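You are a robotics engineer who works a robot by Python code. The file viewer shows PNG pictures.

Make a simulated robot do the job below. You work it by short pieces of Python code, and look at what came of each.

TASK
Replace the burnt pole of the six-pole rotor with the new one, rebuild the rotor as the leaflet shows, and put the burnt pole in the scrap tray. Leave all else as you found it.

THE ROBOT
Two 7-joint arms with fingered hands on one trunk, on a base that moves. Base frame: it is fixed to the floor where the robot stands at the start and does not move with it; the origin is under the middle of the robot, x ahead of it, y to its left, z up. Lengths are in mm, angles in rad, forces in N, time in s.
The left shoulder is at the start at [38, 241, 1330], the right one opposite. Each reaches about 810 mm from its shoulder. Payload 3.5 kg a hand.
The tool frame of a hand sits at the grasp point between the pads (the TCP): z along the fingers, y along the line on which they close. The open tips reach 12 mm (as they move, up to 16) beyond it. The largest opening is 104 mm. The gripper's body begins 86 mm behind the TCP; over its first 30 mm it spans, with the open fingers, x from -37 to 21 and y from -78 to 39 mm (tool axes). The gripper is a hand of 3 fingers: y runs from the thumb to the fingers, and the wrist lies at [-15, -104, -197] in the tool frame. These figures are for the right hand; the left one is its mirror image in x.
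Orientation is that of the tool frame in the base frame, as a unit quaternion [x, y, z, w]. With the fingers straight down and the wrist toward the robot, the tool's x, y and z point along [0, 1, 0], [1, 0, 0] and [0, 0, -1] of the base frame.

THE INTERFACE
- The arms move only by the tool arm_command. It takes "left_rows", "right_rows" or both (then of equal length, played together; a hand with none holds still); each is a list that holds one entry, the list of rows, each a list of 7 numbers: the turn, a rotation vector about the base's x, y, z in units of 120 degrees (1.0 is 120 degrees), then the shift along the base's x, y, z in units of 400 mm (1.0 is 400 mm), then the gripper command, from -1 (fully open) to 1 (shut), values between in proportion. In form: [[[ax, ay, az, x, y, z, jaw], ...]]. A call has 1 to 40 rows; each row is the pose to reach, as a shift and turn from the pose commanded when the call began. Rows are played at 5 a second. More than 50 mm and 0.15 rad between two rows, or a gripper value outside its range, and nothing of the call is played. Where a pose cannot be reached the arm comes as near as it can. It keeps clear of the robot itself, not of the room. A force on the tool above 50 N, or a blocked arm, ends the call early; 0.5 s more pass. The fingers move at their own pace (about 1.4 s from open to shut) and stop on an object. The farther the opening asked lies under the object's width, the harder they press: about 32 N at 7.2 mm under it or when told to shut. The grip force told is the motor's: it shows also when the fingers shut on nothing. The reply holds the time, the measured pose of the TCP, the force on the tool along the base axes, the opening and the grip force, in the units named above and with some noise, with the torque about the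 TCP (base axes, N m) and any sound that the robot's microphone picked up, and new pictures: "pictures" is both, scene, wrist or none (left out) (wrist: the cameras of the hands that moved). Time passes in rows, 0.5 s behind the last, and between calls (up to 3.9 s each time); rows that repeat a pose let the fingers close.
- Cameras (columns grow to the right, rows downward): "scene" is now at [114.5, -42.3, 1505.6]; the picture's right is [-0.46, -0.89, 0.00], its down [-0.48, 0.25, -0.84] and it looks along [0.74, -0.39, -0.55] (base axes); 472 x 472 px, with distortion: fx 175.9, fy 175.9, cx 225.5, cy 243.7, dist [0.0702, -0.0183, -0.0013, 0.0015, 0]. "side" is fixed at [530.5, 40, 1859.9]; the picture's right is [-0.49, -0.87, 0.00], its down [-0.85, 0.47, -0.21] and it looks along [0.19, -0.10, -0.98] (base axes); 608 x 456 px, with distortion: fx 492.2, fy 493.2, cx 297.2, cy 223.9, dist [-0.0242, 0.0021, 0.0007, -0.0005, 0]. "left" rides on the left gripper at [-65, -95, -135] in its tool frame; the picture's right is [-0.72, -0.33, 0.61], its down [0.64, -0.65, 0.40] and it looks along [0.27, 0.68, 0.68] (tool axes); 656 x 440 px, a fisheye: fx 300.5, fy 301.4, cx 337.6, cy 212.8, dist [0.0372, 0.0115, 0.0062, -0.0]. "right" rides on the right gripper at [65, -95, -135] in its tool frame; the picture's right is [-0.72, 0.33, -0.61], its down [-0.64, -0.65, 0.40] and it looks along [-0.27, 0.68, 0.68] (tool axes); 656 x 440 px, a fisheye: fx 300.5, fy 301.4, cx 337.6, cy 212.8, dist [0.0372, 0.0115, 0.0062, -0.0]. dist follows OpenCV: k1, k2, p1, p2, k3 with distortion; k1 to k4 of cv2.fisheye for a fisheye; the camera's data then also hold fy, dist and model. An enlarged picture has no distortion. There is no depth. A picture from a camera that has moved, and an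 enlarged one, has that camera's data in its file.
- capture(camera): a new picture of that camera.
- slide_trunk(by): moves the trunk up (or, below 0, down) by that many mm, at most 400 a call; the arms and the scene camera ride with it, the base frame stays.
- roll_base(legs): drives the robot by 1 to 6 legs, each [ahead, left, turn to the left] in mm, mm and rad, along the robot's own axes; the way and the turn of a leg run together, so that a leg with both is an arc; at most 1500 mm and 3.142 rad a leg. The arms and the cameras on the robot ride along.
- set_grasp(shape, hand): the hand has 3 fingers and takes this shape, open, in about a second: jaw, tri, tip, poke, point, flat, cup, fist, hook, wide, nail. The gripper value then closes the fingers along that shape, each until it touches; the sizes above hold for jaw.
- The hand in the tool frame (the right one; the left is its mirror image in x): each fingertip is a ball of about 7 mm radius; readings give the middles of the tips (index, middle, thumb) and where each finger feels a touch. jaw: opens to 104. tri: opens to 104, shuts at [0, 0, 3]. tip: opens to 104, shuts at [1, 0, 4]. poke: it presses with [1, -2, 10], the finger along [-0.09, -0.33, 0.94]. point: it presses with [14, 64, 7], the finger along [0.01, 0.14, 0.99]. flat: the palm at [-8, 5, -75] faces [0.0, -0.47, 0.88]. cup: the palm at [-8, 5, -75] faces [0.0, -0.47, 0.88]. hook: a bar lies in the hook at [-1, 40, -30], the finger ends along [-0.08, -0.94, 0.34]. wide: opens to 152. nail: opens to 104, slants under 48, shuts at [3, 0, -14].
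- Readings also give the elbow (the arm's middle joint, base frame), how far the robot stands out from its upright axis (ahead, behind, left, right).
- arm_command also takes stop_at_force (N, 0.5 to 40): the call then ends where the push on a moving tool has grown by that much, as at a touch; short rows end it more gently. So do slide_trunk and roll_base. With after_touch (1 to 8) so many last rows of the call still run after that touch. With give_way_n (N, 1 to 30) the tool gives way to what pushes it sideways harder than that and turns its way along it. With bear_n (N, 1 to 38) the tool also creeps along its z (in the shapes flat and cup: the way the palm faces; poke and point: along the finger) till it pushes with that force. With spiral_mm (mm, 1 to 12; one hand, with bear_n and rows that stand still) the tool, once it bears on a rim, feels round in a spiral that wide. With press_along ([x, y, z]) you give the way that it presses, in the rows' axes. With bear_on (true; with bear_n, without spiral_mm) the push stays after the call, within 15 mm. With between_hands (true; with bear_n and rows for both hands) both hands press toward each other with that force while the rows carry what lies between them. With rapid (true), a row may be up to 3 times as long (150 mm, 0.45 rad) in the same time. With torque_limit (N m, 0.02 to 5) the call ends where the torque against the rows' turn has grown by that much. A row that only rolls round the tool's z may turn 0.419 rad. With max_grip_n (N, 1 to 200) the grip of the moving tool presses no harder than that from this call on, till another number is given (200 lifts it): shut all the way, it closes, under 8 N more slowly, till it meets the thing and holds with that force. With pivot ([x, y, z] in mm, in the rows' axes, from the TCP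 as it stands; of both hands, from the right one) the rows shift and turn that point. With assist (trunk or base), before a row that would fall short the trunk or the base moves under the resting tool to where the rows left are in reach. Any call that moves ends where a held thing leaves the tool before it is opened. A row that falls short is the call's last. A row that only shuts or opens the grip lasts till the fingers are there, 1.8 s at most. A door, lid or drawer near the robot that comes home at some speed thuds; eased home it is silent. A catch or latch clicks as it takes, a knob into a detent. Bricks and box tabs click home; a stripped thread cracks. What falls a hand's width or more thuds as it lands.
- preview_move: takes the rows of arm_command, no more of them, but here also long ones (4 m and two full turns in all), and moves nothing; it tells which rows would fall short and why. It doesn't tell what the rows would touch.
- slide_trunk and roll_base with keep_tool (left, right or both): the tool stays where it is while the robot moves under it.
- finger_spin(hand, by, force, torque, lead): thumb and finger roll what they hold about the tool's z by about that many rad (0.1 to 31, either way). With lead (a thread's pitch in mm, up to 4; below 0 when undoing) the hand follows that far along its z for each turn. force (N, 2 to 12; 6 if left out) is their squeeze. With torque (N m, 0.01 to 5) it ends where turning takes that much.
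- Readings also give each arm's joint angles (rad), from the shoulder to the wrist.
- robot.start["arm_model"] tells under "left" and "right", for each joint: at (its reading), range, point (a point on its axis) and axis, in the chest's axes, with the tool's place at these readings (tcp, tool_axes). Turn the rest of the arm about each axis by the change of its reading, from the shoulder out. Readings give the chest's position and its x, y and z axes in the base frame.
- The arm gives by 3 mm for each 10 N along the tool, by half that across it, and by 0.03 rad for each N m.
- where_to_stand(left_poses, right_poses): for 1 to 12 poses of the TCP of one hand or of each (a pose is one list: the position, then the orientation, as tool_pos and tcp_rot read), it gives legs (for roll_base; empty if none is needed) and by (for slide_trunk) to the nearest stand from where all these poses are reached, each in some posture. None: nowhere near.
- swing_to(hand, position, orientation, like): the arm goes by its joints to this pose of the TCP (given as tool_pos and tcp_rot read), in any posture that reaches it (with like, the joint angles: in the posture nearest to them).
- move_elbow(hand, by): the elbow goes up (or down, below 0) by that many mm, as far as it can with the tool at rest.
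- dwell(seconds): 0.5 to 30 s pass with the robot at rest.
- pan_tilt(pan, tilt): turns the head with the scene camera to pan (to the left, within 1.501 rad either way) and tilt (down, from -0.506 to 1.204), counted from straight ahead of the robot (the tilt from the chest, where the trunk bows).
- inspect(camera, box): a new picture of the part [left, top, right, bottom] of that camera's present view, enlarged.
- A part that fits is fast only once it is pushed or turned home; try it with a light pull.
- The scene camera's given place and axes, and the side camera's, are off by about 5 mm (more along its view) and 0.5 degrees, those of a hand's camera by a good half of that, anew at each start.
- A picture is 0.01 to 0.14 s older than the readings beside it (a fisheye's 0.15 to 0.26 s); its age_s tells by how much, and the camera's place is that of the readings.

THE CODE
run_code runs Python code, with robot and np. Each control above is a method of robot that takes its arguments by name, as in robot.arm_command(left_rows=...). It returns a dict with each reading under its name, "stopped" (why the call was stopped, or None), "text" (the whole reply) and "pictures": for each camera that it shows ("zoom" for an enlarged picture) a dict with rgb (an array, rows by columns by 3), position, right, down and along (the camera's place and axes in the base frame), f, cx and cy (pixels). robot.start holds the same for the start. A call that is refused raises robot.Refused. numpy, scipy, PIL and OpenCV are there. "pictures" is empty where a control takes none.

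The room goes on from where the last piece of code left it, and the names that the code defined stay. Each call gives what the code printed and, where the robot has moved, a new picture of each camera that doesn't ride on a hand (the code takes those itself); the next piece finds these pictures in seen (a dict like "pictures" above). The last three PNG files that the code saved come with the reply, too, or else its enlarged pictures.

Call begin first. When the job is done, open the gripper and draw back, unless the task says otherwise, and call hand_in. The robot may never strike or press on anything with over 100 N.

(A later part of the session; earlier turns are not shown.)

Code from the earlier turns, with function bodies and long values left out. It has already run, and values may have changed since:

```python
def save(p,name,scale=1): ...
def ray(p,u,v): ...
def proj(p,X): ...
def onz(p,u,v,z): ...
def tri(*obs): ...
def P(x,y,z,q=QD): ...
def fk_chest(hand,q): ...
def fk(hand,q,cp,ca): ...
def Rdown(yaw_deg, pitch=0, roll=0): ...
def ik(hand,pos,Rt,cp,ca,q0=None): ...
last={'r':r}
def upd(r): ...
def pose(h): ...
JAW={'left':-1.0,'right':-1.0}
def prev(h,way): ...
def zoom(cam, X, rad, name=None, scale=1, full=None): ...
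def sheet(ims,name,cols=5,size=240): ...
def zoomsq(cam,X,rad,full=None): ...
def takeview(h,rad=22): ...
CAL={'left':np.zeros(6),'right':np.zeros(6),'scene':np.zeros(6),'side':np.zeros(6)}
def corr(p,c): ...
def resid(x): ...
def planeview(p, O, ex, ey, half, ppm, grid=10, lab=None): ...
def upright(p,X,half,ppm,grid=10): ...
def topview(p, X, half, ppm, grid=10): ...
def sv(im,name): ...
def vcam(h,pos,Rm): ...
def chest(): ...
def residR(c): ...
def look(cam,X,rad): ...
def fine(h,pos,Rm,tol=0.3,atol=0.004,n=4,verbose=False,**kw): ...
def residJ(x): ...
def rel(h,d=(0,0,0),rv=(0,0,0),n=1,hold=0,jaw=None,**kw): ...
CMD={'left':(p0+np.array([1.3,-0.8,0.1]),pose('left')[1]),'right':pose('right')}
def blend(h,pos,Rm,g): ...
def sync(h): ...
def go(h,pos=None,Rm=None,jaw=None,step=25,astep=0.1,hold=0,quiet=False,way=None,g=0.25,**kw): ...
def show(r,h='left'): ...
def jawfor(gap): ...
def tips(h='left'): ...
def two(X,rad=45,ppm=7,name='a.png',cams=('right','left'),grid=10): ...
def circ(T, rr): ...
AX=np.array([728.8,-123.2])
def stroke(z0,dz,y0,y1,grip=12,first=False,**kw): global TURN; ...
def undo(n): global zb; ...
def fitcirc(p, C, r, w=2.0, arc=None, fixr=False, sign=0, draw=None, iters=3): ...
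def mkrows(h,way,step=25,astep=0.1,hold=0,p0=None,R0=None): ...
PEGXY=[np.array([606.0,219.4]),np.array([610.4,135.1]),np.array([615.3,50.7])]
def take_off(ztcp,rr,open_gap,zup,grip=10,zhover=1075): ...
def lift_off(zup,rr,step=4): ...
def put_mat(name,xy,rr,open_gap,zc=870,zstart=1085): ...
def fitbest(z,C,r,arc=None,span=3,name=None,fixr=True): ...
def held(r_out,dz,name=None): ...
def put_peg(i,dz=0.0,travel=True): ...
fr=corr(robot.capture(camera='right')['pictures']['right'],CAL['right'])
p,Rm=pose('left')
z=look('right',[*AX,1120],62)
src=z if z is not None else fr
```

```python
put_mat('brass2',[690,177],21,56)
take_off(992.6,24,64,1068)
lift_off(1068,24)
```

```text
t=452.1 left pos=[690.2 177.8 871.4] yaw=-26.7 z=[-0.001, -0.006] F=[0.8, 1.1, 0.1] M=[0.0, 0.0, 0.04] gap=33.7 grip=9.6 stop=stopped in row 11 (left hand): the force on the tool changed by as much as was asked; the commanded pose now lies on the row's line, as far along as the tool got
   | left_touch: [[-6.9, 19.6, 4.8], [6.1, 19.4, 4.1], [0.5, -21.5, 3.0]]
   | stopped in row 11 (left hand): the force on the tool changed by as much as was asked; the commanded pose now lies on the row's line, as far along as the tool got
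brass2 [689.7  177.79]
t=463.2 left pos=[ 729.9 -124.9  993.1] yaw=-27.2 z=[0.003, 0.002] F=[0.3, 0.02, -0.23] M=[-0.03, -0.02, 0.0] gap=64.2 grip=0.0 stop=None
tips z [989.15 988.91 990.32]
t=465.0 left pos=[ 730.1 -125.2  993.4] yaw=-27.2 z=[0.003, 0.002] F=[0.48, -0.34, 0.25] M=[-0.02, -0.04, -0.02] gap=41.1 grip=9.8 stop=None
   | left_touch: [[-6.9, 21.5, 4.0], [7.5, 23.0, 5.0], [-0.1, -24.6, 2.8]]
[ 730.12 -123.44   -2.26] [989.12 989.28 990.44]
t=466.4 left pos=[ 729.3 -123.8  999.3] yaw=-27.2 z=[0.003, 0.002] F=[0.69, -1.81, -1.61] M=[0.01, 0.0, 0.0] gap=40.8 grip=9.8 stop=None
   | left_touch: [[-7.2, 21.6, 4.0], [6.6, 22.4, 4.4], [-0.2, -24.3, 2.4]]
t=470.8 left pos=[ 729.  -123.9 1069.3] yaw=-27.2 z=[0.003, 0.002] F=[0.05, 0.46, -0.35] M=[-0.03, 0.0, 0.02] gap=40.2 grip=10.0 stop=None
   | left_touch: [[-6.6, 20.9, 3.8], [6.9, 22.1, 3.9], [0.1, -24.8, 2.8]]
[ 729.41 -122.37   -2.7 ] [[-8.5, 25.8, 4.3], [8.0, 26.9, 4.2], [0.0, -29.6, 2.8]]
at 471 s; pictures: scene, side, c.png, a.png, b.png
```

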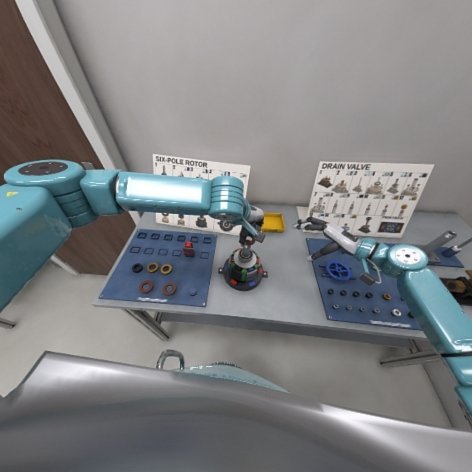

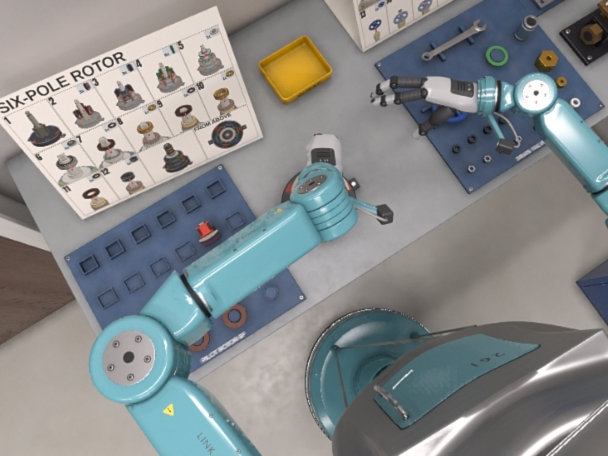

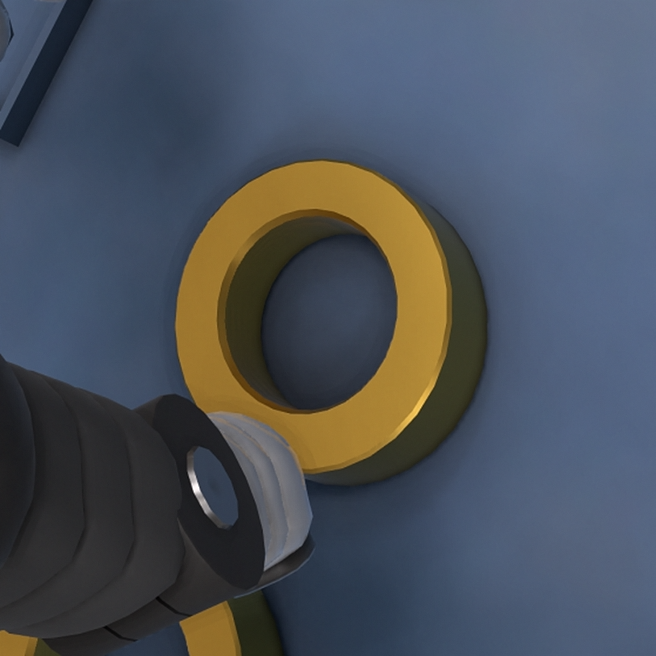

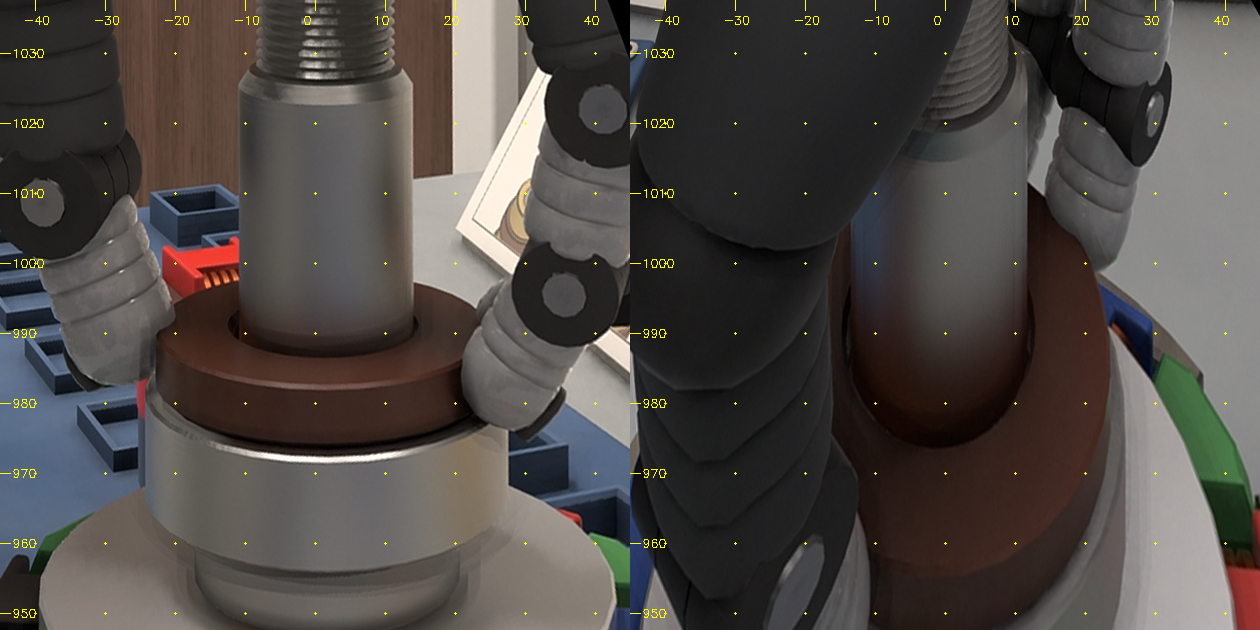

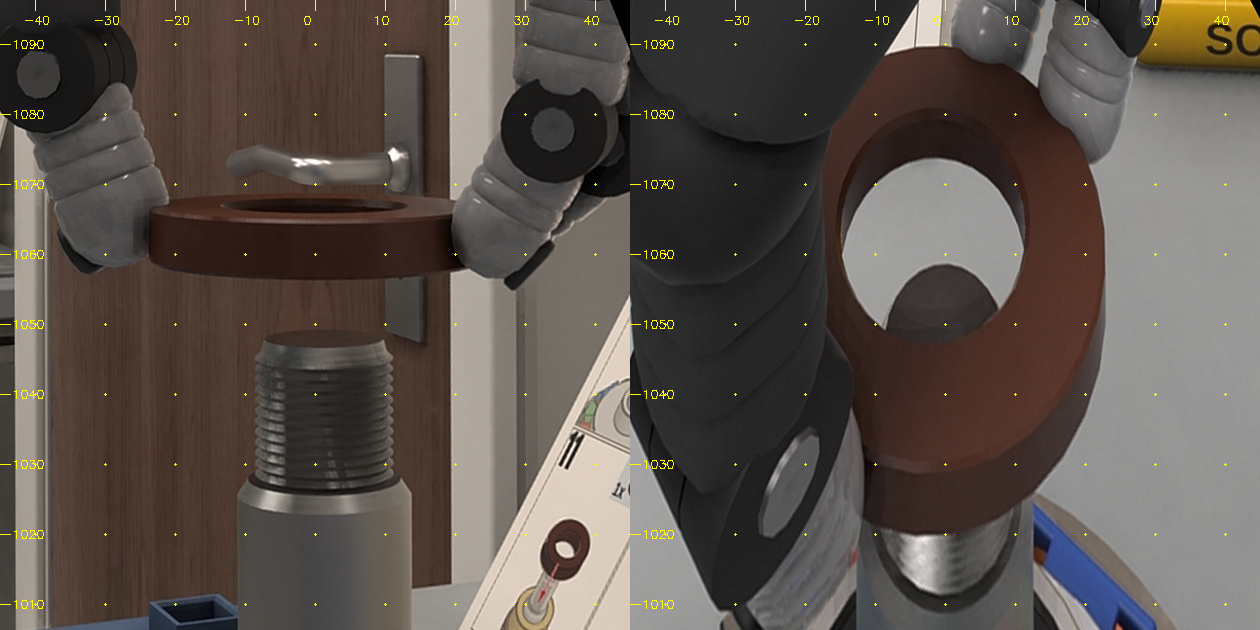

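```python
if put_peg(2,-2.5):
    take_off(981,26,68,1072,grip=12)
    lift_off(1072,26)
```

```text
held [-0.77  0.2  -2.5 ] 23.94 0.87
t=478.8 left pos=[617.1  49.8 877.4] yaw=-27.2 z=[0.003, 0.002] F=[0.1, 0.6, 1.1] M=[0.0, -0.03, 0.02] gap=40.0 grip=9.6 stop=stopped in row 9 (left hand): the force on the tool changed by as much as was asked; the commanded pose now lies on the row's line, as far along as the tool got
   | left_touch: [[-8.2, 20.8, 3.8], [6.8, 21.8, 4.3], [-0.4, -24.9, 3.1]]
   | stopped in row 9 (left hand): the force on the tool changed by as much as was asked; the commanded pose now lies on the row's line, as far along as the tool got
t=480.5 left pos=[617.2  50.  876.9] yaw=-27.1 z=[0.002, 0.001] F=[0.39, -0.56, 3.2] M=[0.0, 0.02, -0.03] gap=40.0 grip=10.1 stop=None
   | left_touch: [[-8.1, 20.4, 4.2], [6.4, 22.1, 4.3], [-0.6, -26.1, 2.9]]
(array([615.02,  51.85, 874.6 ]), 23.79, 0.65)
t=492.1 left pos=[ 727.3 -124.7  980.4] yaw=-27.1 z=[0.001, 0.003] F=[0.46, -0.26, -0.24] M=[-0.03, 0.03, -0.03] gap=69.1 grip=0.1 stop=None
tips z [976.05 976.6  977.42]
t=493.9 left pos=[ 727.8 -124.7  980. ] yaw=-27.1 z=[0.001, 0.003] F=[0.76, -0.13, 0.23] M=[0.03, -0.04, 0.01] gap=44.8 grip=12.1 stop=None
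   | left_touch: [[-7.7, 25.3, 3.8], [7.0, 25.9, 3.7], [-0.2, -25.2, 3.2]]
[ 729.19 -124.05   -2.45] [975.85 976.   976.72]
t=495.2 left pos=[ 731.1 -121.6  983.1] yaw=-27.1 z=[0.001, 0.003] F=[-0.38, -1.3, -1.63] M=[0.0, 0.02, -0.02] gap=44.6 grip=11.8 stop=None
   | left_touch: [[-8.2, 24.6, 4.2], [6.9, 25.2, 4.2], [0.3, -26.5, 2.8]]
t=500.4 left pos=[ 729.7 -122.5 1069.8] yaw=-27.1 z=[0.001, 0.003] F=[0.45, 0.03, -1.14] M=[0.01, -0.01, -0.01] gap=43.9 grip=12.3 stop=None
   | left_touch: [[-8.0, 24.1, 3.6], [6.5, 25.2, 3.9], [0.1, -26.1, 3.6]]
[ 730.89 -121.73   -2.23] [[-9.6, 29.2, 4.1], [8.9, 30.2, 4.0], [-0.7, -31.0, 3.1]]
at 500 s; pictures: scene, side, c.png, a.png, b.png
```

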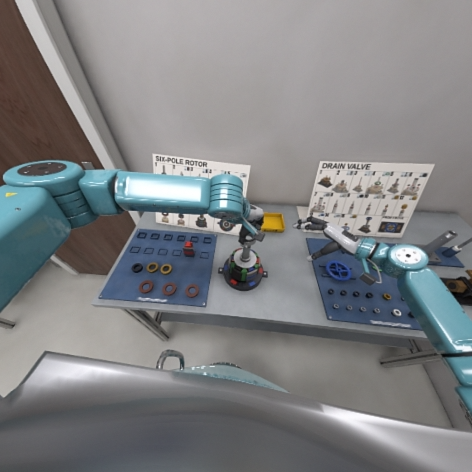

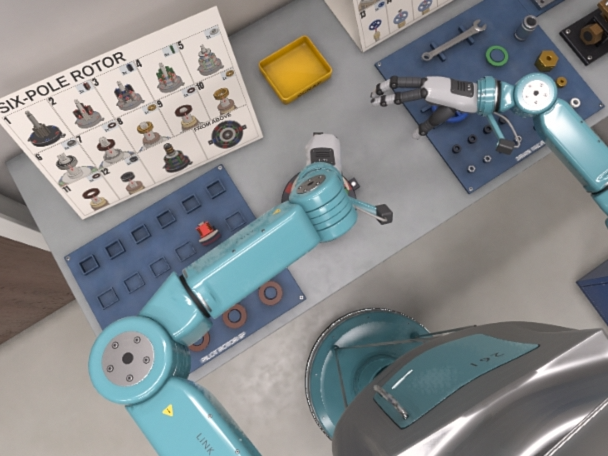

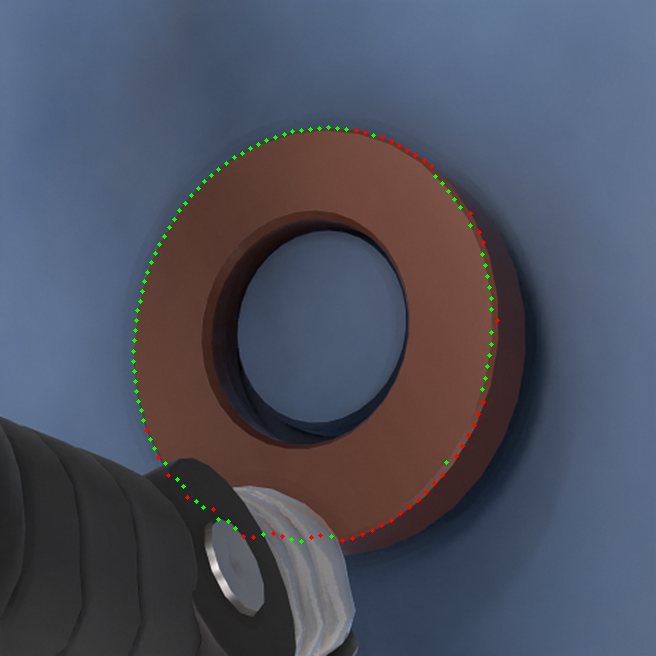

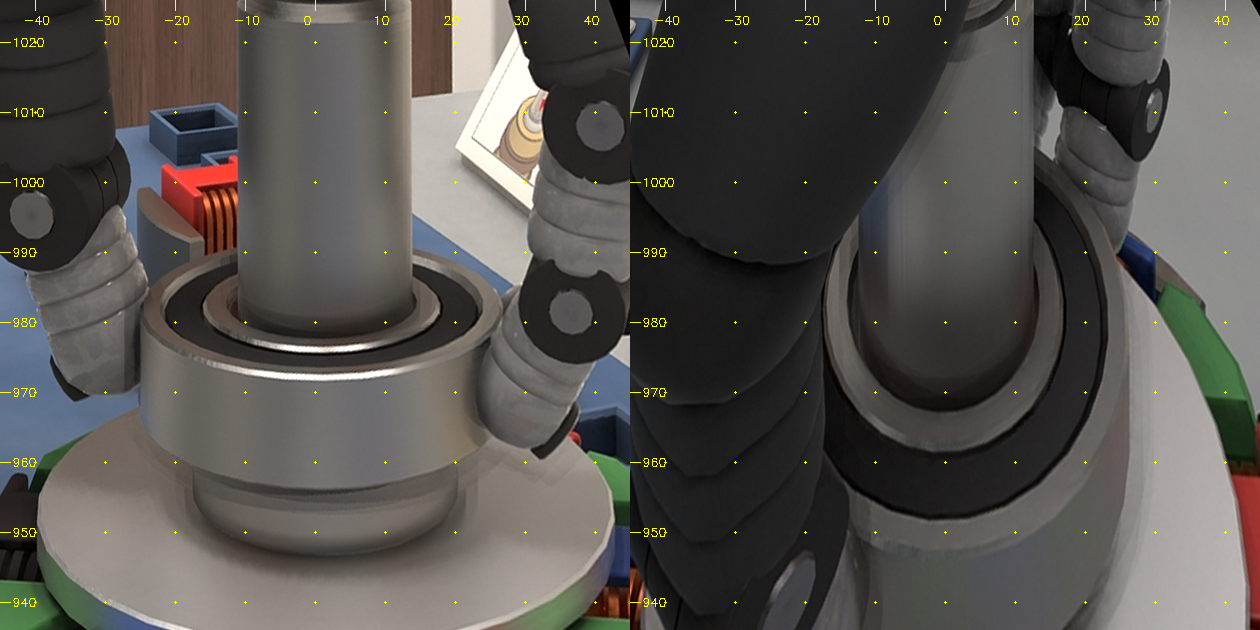

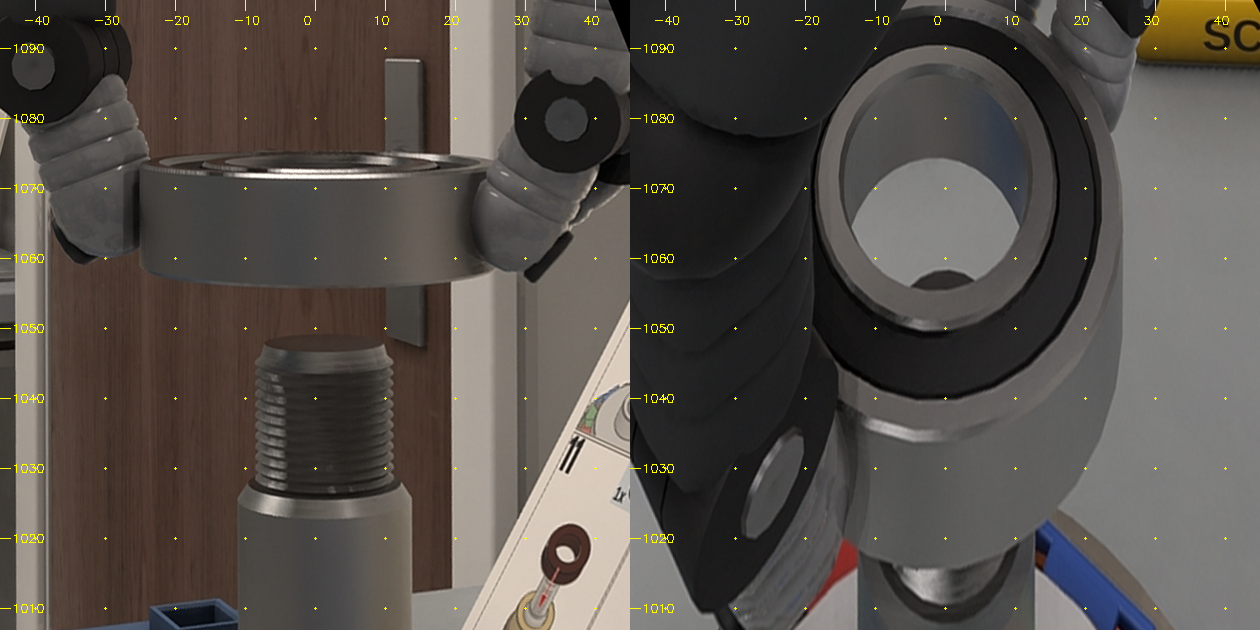

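```python
put_mat('bearing',[684,120],26,66)
cp,ca=chest(); q0=np.array(last['r']['left_joint angles'])
for yaw in (0,-15):
  Rm=Rdown(yaw,0,-40); print(Rm[:,2],Rm[:,0])
  for pos in ([*AX,968],[*AX,1085],[690,45,1060],[690,45,876]):
    q,e,mg=ik('left',np.array(pos,float),Rm,cp,ca,q0); print(yaw,pos,q,round(e,1),round(mg,2),fk('left',q,cp,ca)[2][[3,5]].ravel())
```

```text
t=507.7 left pos=[683.7 120.2 870.2] yaw=-27.1 z=[0.001, 0.003] F=[-0.1, -0.3, 0.6] M=[0.0, -0.01, 0.03] gap=43.0 grip=12.1 stop=stopped in row 11 (left hand): the force on the tool changed by as much as was asked; the commanded pose now lies on the row's line, as far along as the tool got
   | left_touch: [[-9.2, 25.7, 5.1], [6.4, 25.1, 4.4], [0.5, -26.8, 3.9]]
   | stopped in row 11 (left hand): the force on the tool changed by as much as was asked; the commanded pose now lies on the row's line, as far along as the tool got
bearing [683.19 118.37]
[ 0.   -0.64 -0.77] [ 0.    0.77 -0.64]
0 [np.float64(728.8), np.float64(-123.2), 968] [ 0.58  0.43 -0.96  1.75  0.41 -0.83  1.29] 0.0 0.76 [ 448.5   232.44 1093.99  624.3    15.23 1109.4 ]
0 [np.float64(728.8), np.float64(-123.2), 1085] [ 0.89  0.53 -1.07  1.98  0.57 -1.06  1.5 ] 0.0 0.54 [ 504.36  259.21 1159.95  624.31   15.24 1226.39]
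0 [690, 45, 1060] [ 0.5   1.03 -0.73  2.15  0.89 -0.77  1.17] 0.0 0.36 [ 385.24  378.43 1187.45  585.49  183.42 1201.4 ]
0 [690, 45, 876] [ 0.27  0.77 -0.79  1.66  0.87 -0.4   0.76] 0.0 0.85 [ 361.63  323.52 1110.04  585.48  183.39 1017.41]
[-0.17 -0.62 -0.77] [ 0.2   0.74 -0.64]
-15 [np.float64(728.8), np.float64(-123.2), 968] [ 0.71  0.47 -1.03  1.61  0.87 -0.7   0.84] 0.0 0.87 [ 473.97  243.1  1118.38  663.66   37.53 1109.41]
-15 [np.float64(728.8), np.float64(-123.2), 1085] [ 0.97  0.56 -1.09  1.84  0.95 -0.88  1.1 ] 0.0 0.67 [ 513.01  268.68 1179.49  663.67   37.55 1226.4 ]
-15 [690, 45, 1060] [ 0.57  0.99 -0.71  1.98  1.35 -0.79  0.61] 0.0 0.53 [ 400.05  371.73 1186.44  624.85  205.71 1201.42]
-15 [690, 45, 876] [ 1.07  0.86 -1.89  1.5   0.2   0.11  1.84] 0.0 0.68 [ 472.66  339.34 1210.54  624.92  205.79 1017.4 ]
at 511 s; pictures: scene, side, c.png
```

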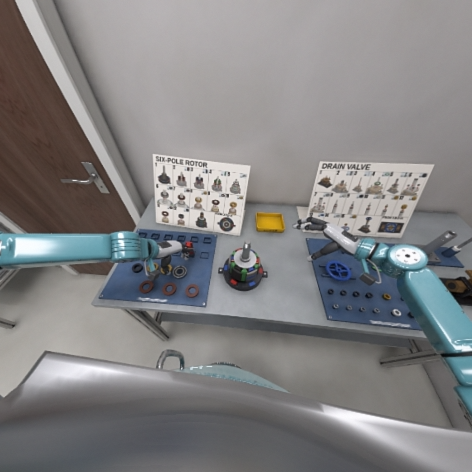

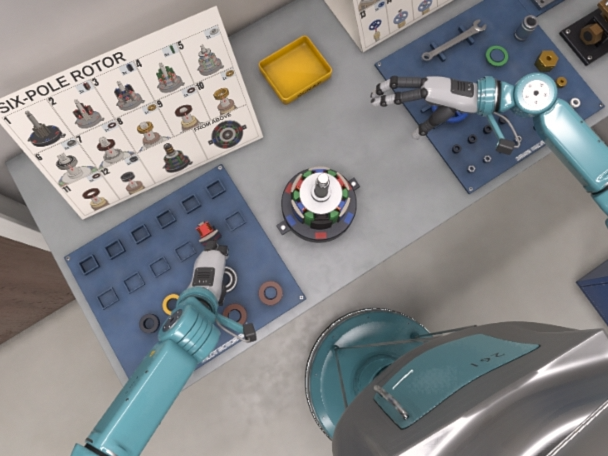

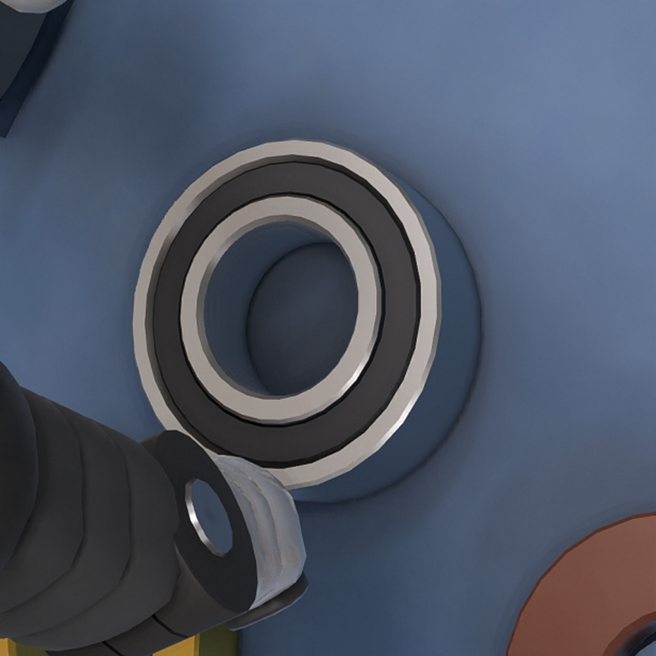

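```python
r=go('left',[684,100,1010],hold=0,quiet=True)
r=upd(robot.set_grasp(shape='tip',hand='left')); JAW['left']=-1
RP=Rdown(0,0,-40)
r=go('left',way=[([700,20,1040],RP,jawfor(58)),([AX[0],-60,1020],None,None)],step=20,hold=2)
r=go('left',[AX[0],-108,982],step=8,hold=2,stop_at_force=4); print(tips(),r['left_joint angles'])
two([*AX,990],rad=55,ppm=6)
z=look('scene',[*AX,990],80); save(z,'b.png',1.5)
```

```text
t=516.3 left pos=[ 729.2  -59.6 1019.1] yaw=-0.2 z=[-0.0, -0.642] F=[0.2, -0.45, 0.05] M=[-0.01, 0.01, 0.0] gap=57.3 grip=0.1 stop=None
t=519.3 left pos=[ 729.4 -107.6  981.5] yaw=-0.2 z=[0.001, -0.643] F=[-0.09, -0.1, -0.12] M=[0.01, 0.02, 0.01] gap=57.3 grip=0.0 stop=None
[[ 764.11 -109.84  978.48]
 [ 725.29  -70.37 1011.34]
 [ 692.   -109.58  979.32]] [0.927, 0.604, -1.403, 1.803, 0.374, -0.702, 1.726]
at 519 s; pictures: scene, side, a.png, b.png
```

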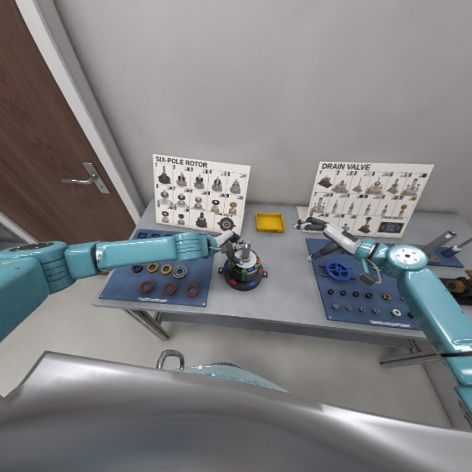

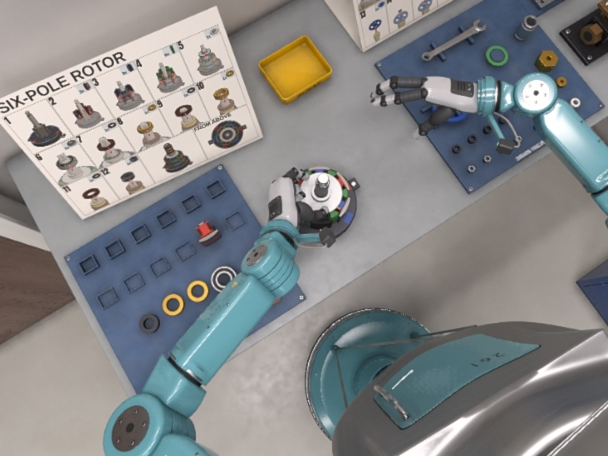

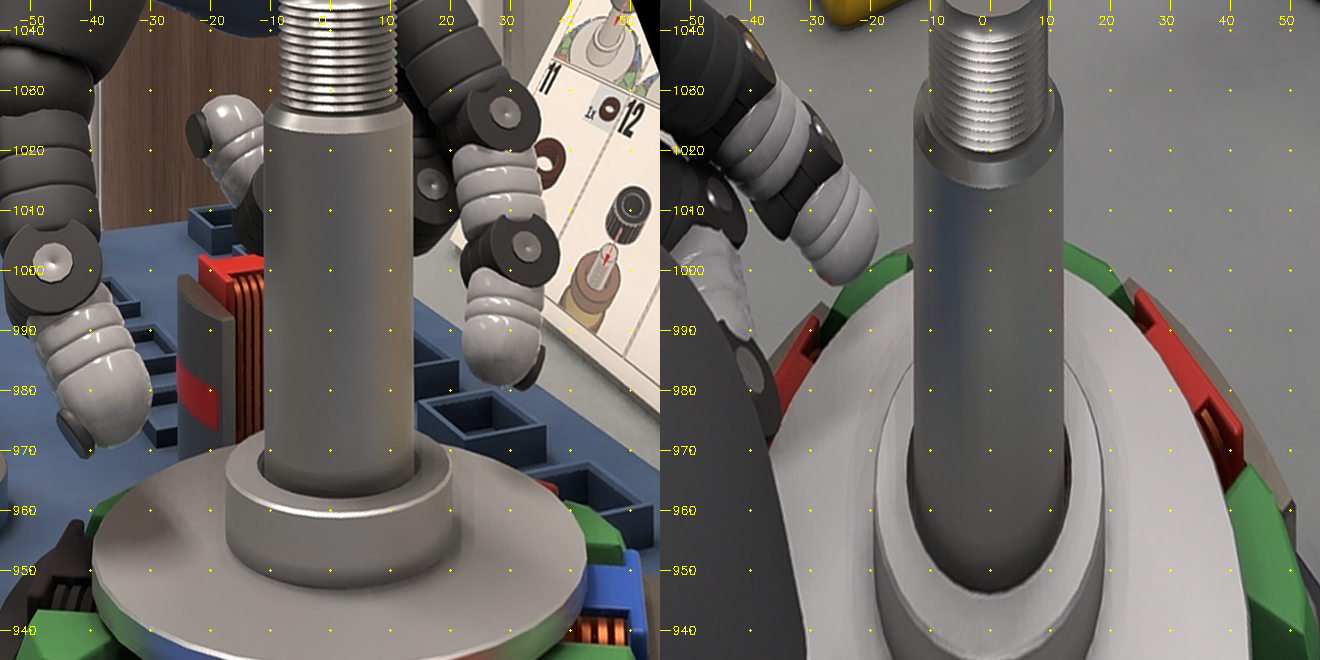

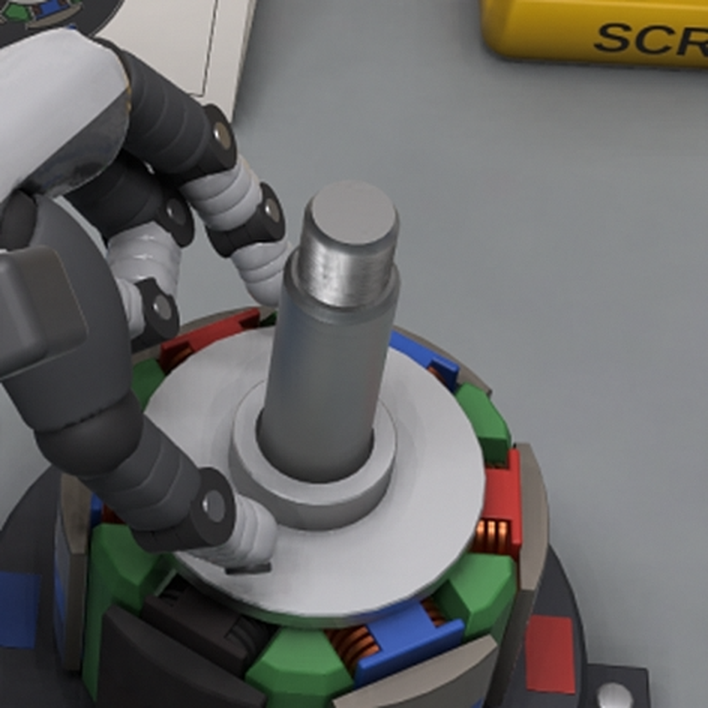

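```python
r=go('left',[AX[0]+0.3,-121.0,968.0],step=3,hold=2,stop_at_force=4); print(tips())
z=look('left',[*AX,967.7],30); print(fitbest(z,[*AX,967.7],18.6,arc=(100,300),name='c.png'))
two([*AX,975],rad=45,ppm=7)
```

```text
t=521.3 left pos=[ 729.4 -120.   968.2] yaw=-0.2 z=[-0.0, -0.642] F=[0.16, 0.19, 1.35] M=[-0.01, 0.0, -0.02] gap=57.2 grip=0.1 stop=None
   | left_touch: [-, -, [5.4, -40.7, 11.4]]
[[ 764.1  -122.25  965.13]
 [ 725.35  -82.81  998.1 ]
 [ 692.   -121.96  966.07]]
(array([ 730.14, -123.53,  967.7 ]), 18.51, 0.93)
at 521 s; pictures: scene, side, c.png, a.png
```

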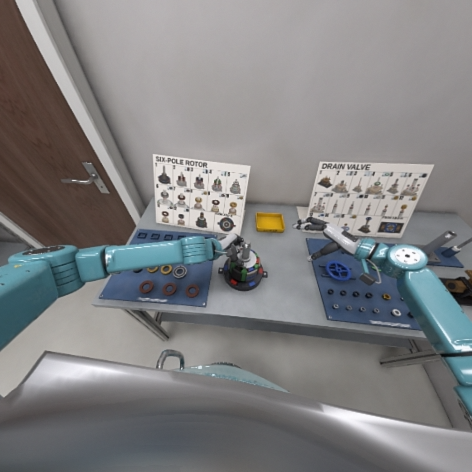

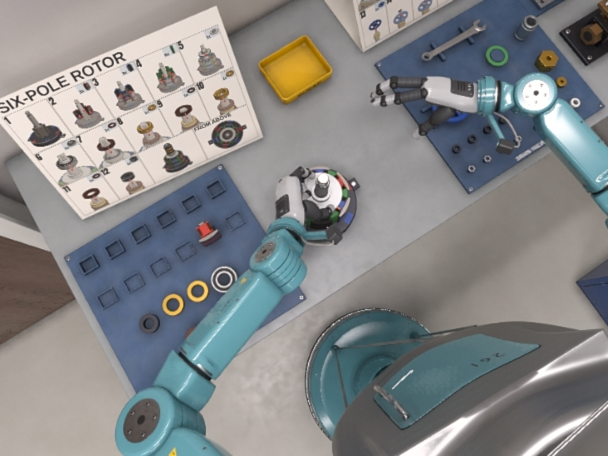

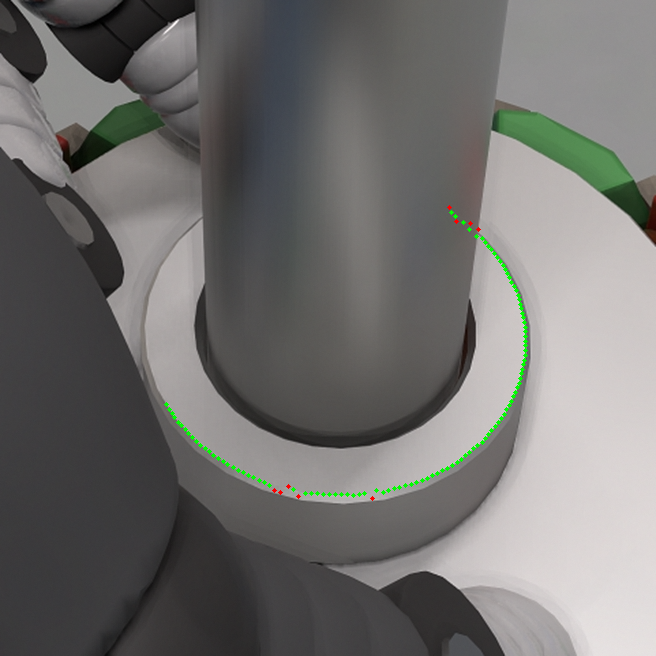

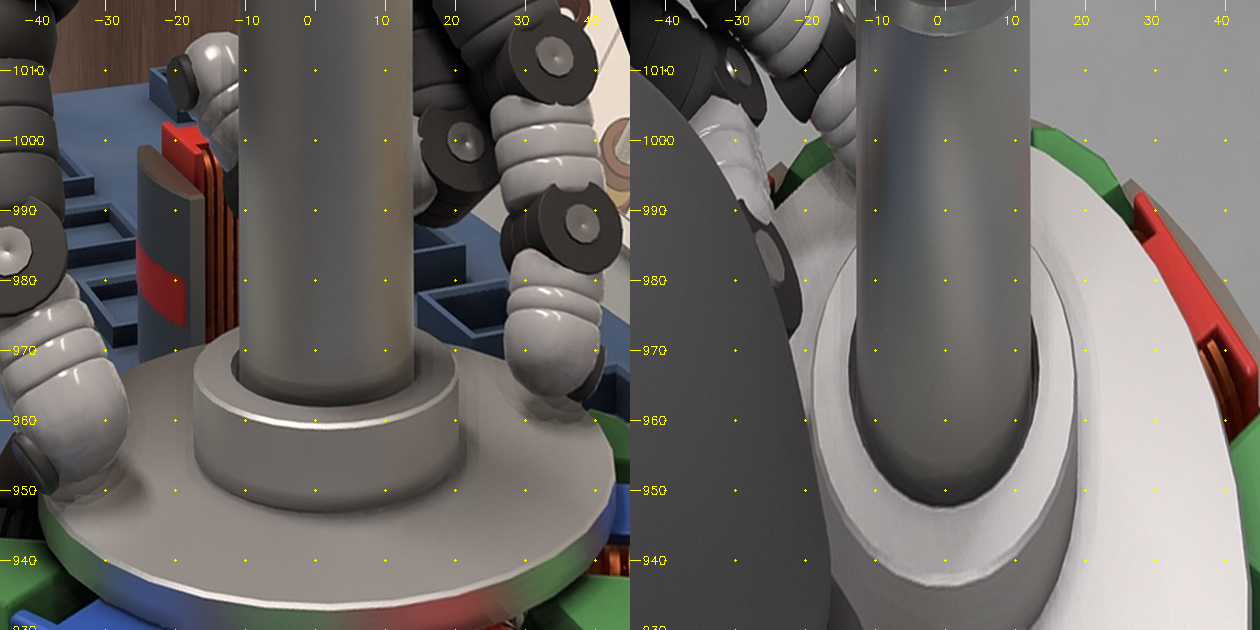

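```python
r=go('left',CMD['left'][0]+[0.5,-0.9,0],hold=1,g=0)
r=go('left',jaw=1,hold=2,g=0,max_grip_n=16); print(tips())
PP=CMD['left'][0].copy()
r=go('left',PP+[0,0,8],step=2,hold=3,g=0,stop_at_force=8); print(tips())
two([*AX,975],rad=45,ppm=7)
```

```text
t=522.2 left pos=[ 731.  -122.   967.2] yaw=-0.3 z=[-0.003, -0.642] F=[-0.8, 0.7, 3.6] M=[-0.04, 0.11, -0.02] gap=57.4 grip=0.1 stop=None
   | left_touch: [-, -, [4.6, -40.6, 9.9]]
t=523.5 left pos=[ 729.1 -121.4  968.3] yaw=-0.3 z=[-0.003, -0.642] F=[-1.07, 1.02, 2.9] M=[0.03, 0.15, -0.04] gap=40.1 grip=0.1 stop=None
   | left_touch: [-, -, [5.5, -32.1, 11.9]]
[[ 755.39 -124.14  965.02]
 [ 725.46  -84.25  999.55]
 [ 699.48 -124.92  965.49]]
t=525.0 left pos=[ 730.8 -122.   975. ] yaw=-0.2 z=[0.001, -0.643] F=[-1.4, -0.27, -1.5] M=[0.0, -0.02, -0.02] gap=34.5 grip=7.0 stop=None
   | left_touch: [[0.1, 18.3, 3.5], -, [-0.1, -19.4, 3.5]]
[[ 755.9  -124.93  972.02]
 [ 726.68  -78.41 1011.64]
 [ 706.4  -123.94  972.81]]
at 525 s; pictures: scene, side, a.png
```

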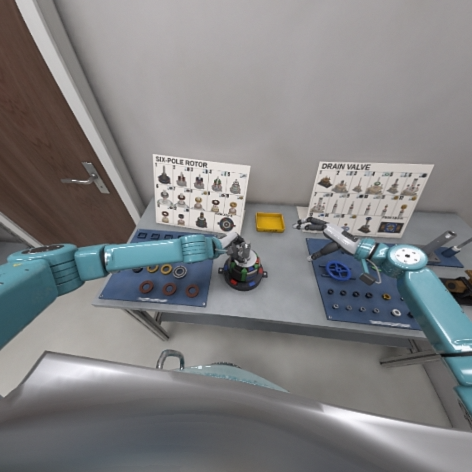

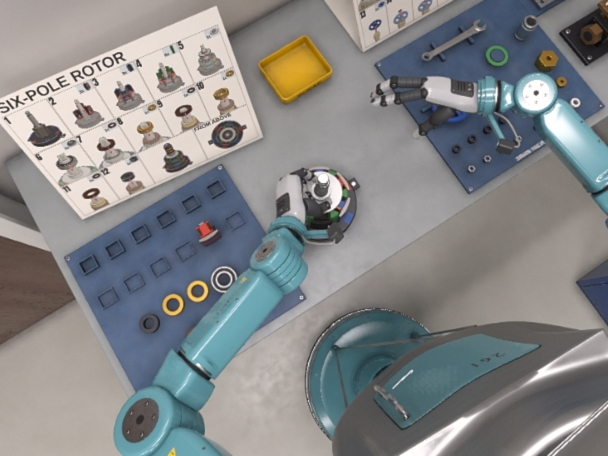

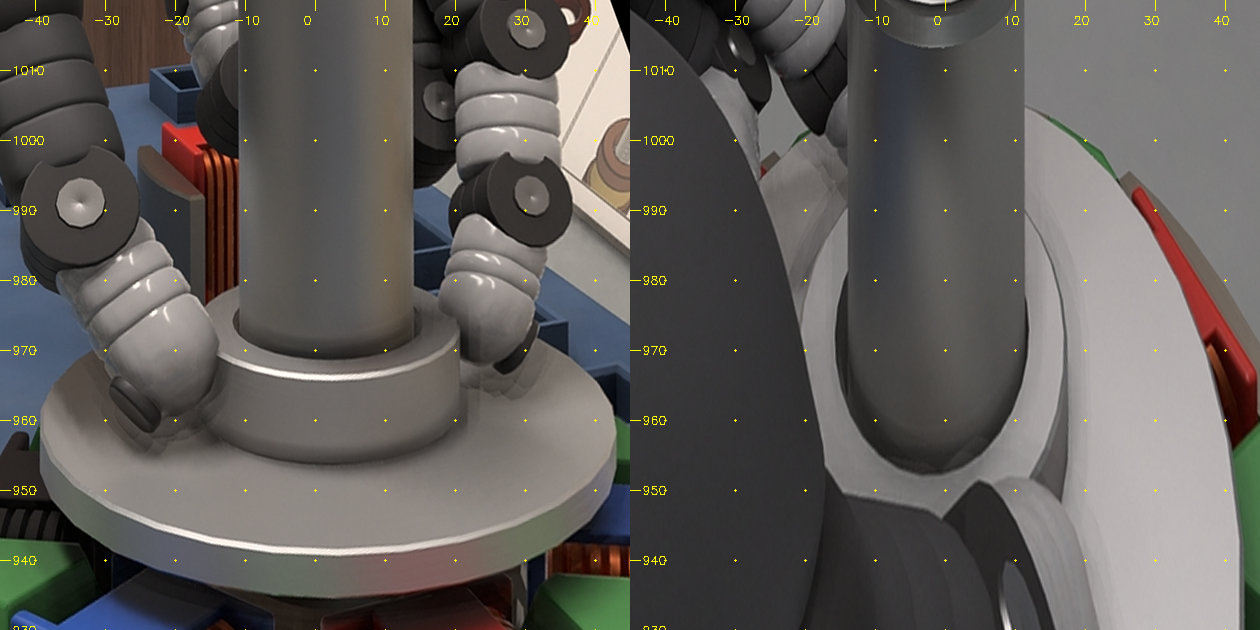

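```python
r=go('left',jaw=1,hold=4,g=0,max_grip_n=14)
r=go('left',PP+[-0.5,0,45],step=3,hold=2,g=0.1,stop_at_force=5)
two([*AX,1000],rad=45,ppm=7)
```

```text
t=526.1 left pos=[ 730.7 -122.1  975.2] yaw=-0.2 z=[0.001, -0.643] F=[-0.74, -0.42, -0.75] M=[0.0, 0.01, -0.04] gap=31.8 grip=5.7 stop=None
   | left_touch: [[1.1, 19.2, 4.5], -, [-0.2, -19.6, 3.1]]
t=529.3 left pos=[ 728.5 -122.3 1012.1] yaw=-0.2 z=[0.001, -0.643] F=[-0.68, -0.72, -1.02] M=[-0.01, -0.01, -0.04] gap=34.4 grip=6.7 stop=None
   | left_touch: [[0.4, 18.7, 4.6], -, [1.0, -18.1, 2.8]]
at 529 s; pictures: scene, side, a.png
```

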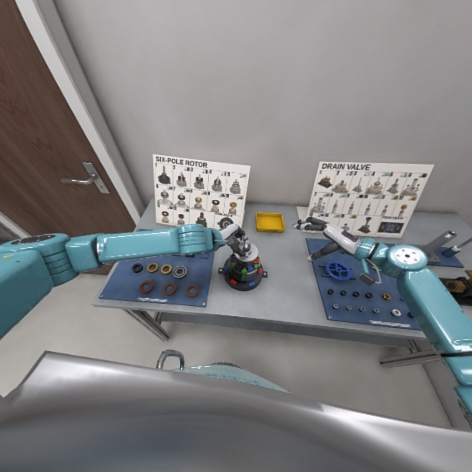

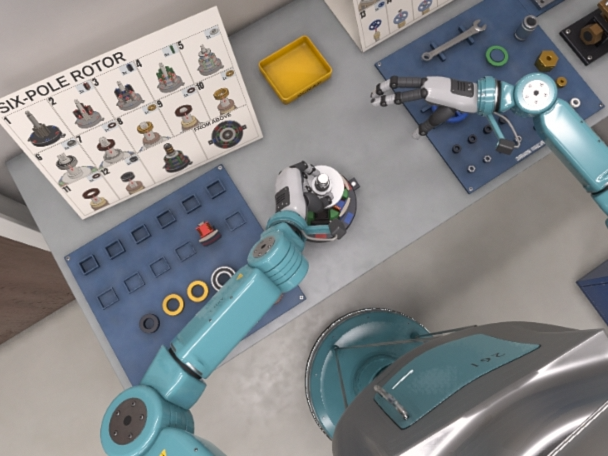

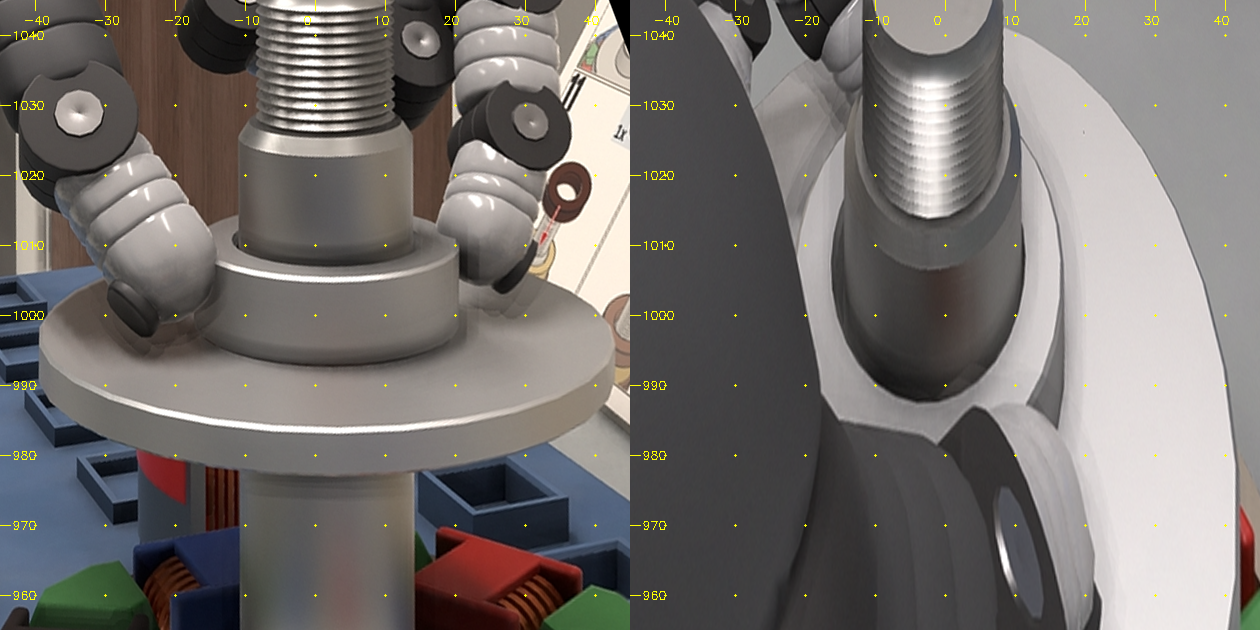

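```python
r=go('left',[729.3,-121.5,1050],step=3,hold=2,g=0.1,stop_at_force=5)
two([*AX,1040],rad=45,ppm=7,name='b.png')
r=go('left',[729.3,-121.5,1074],step=3,hold=4,g=0.1,stop_at_force=5); print(tips())
two([*AX,1055],rad=45,ppm=7)
```

```text
t=532.5 left pos=[ 730.1 -121.1 1049.8] yaw=-0.2 z=[0.001, -0.643] F=[0.06, 0.34, -1.38] M=[0.04, -0.01, 0.0] gap=32.8 grip=14.3 stop=None
   | left_touch: [[0.4, 19.1, 3.9], -, [-0.8, -18.0, 3.1]]
t=535.4 left pos=[ 731.5 -122.4 1074.2] yaw=-0.2 z=[-0.0, -0.642] F=[0.06, -0.23, -0.87] M=[0.0, 0.0, -0.02] gap=33.0 grip=13.7 stop=None
   | left_touch: [[-0.3, 19.9, 4.0], -, [-0.2, -17.6, 2.6]]
[[ 756.6  -125.34 1071.18]
 [ 729.45  -77.46 1114.3 ]
 [ 708.8  -123.72 1071.53]]
at 535 s; pictures: scene, side, b.png, a.png
```

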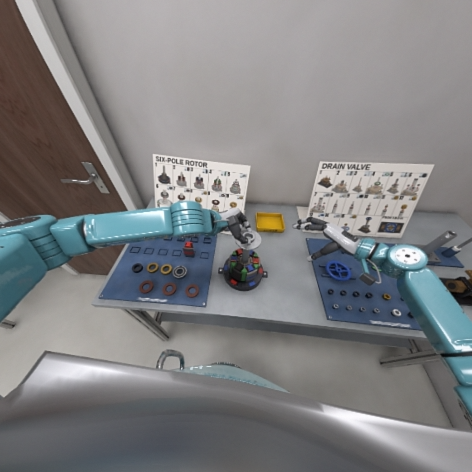

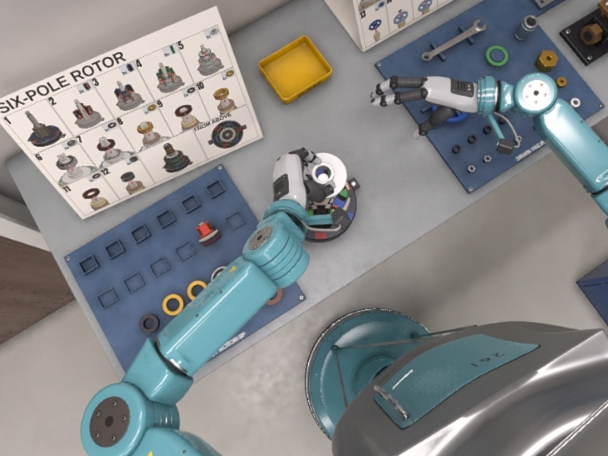

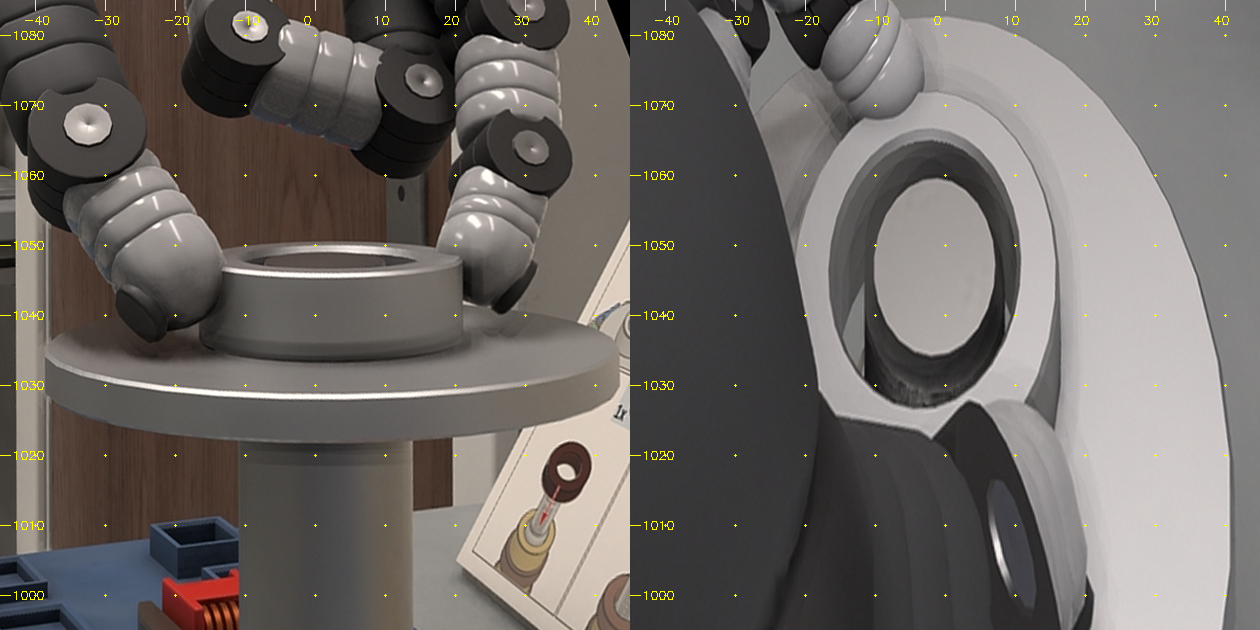

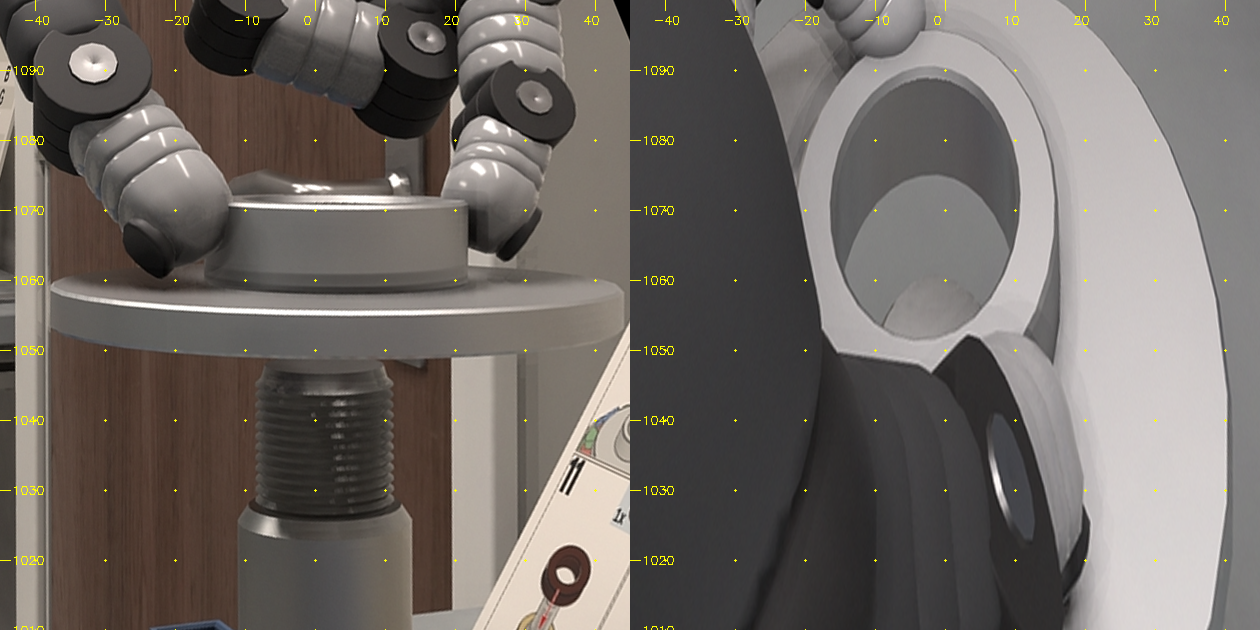

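```python
r=go('left',way=[([730,-122,1079],None,None),([715,-60,1076],None,None),([700,0,1000],None,None),([694,46,930],None,None),([694,46,892],None,None)],step=16,max_grip_n=10)
r=go('left',[694,46,868],step=1.5,stop_at_force=3,g=0); print(tips())
z=look('left',[694,44,870],55); save(z,'a.png')
z=look('scene',[694,44,870],70); save(z,'b.png',1.5)
```

```text
t=540.1 left pos=[694.1  45.7 891.3] yaw=-0.2 z=[-0.0, -0.642] F=[0.6, 0.8, 0.1] M=[-0.01, -0.04, -0.01] gap=33.9 grip=9.5 stop=None
   | left_touch: [[-0.3, 18.8, 2.5], -, [0.7, -18.5, 3.1]]
t=543.0 left pos=[694.1  45.6 877.6] yaw=-0.2 z=[0.001, -0.643] F=[0.5, -0.4, 0.3] M=[0.0, -0.03, -0.01] gap=32.9 grip=10.3 stop=stopped in row 12 (left hand): the force on the tool changed by as much as was asked; the commanded pose now lies on the row's line, as far along as the tool got
   | left_touch: [[0.3, 18.6, 3.4], -, [-0.7, -19.6, 3.2]]
   | stopped in row 12 (left hand): the force on the tool changed by as much as was asked; the commanded pose now lies on the row's line, as far along as the tool got
[[717.61  43.74 874.63]
 [691.97  90.6  917.64]
 [669.9   43.81 876.06]]
at 543 s; pictures: scene, side, a.png, b.png
```

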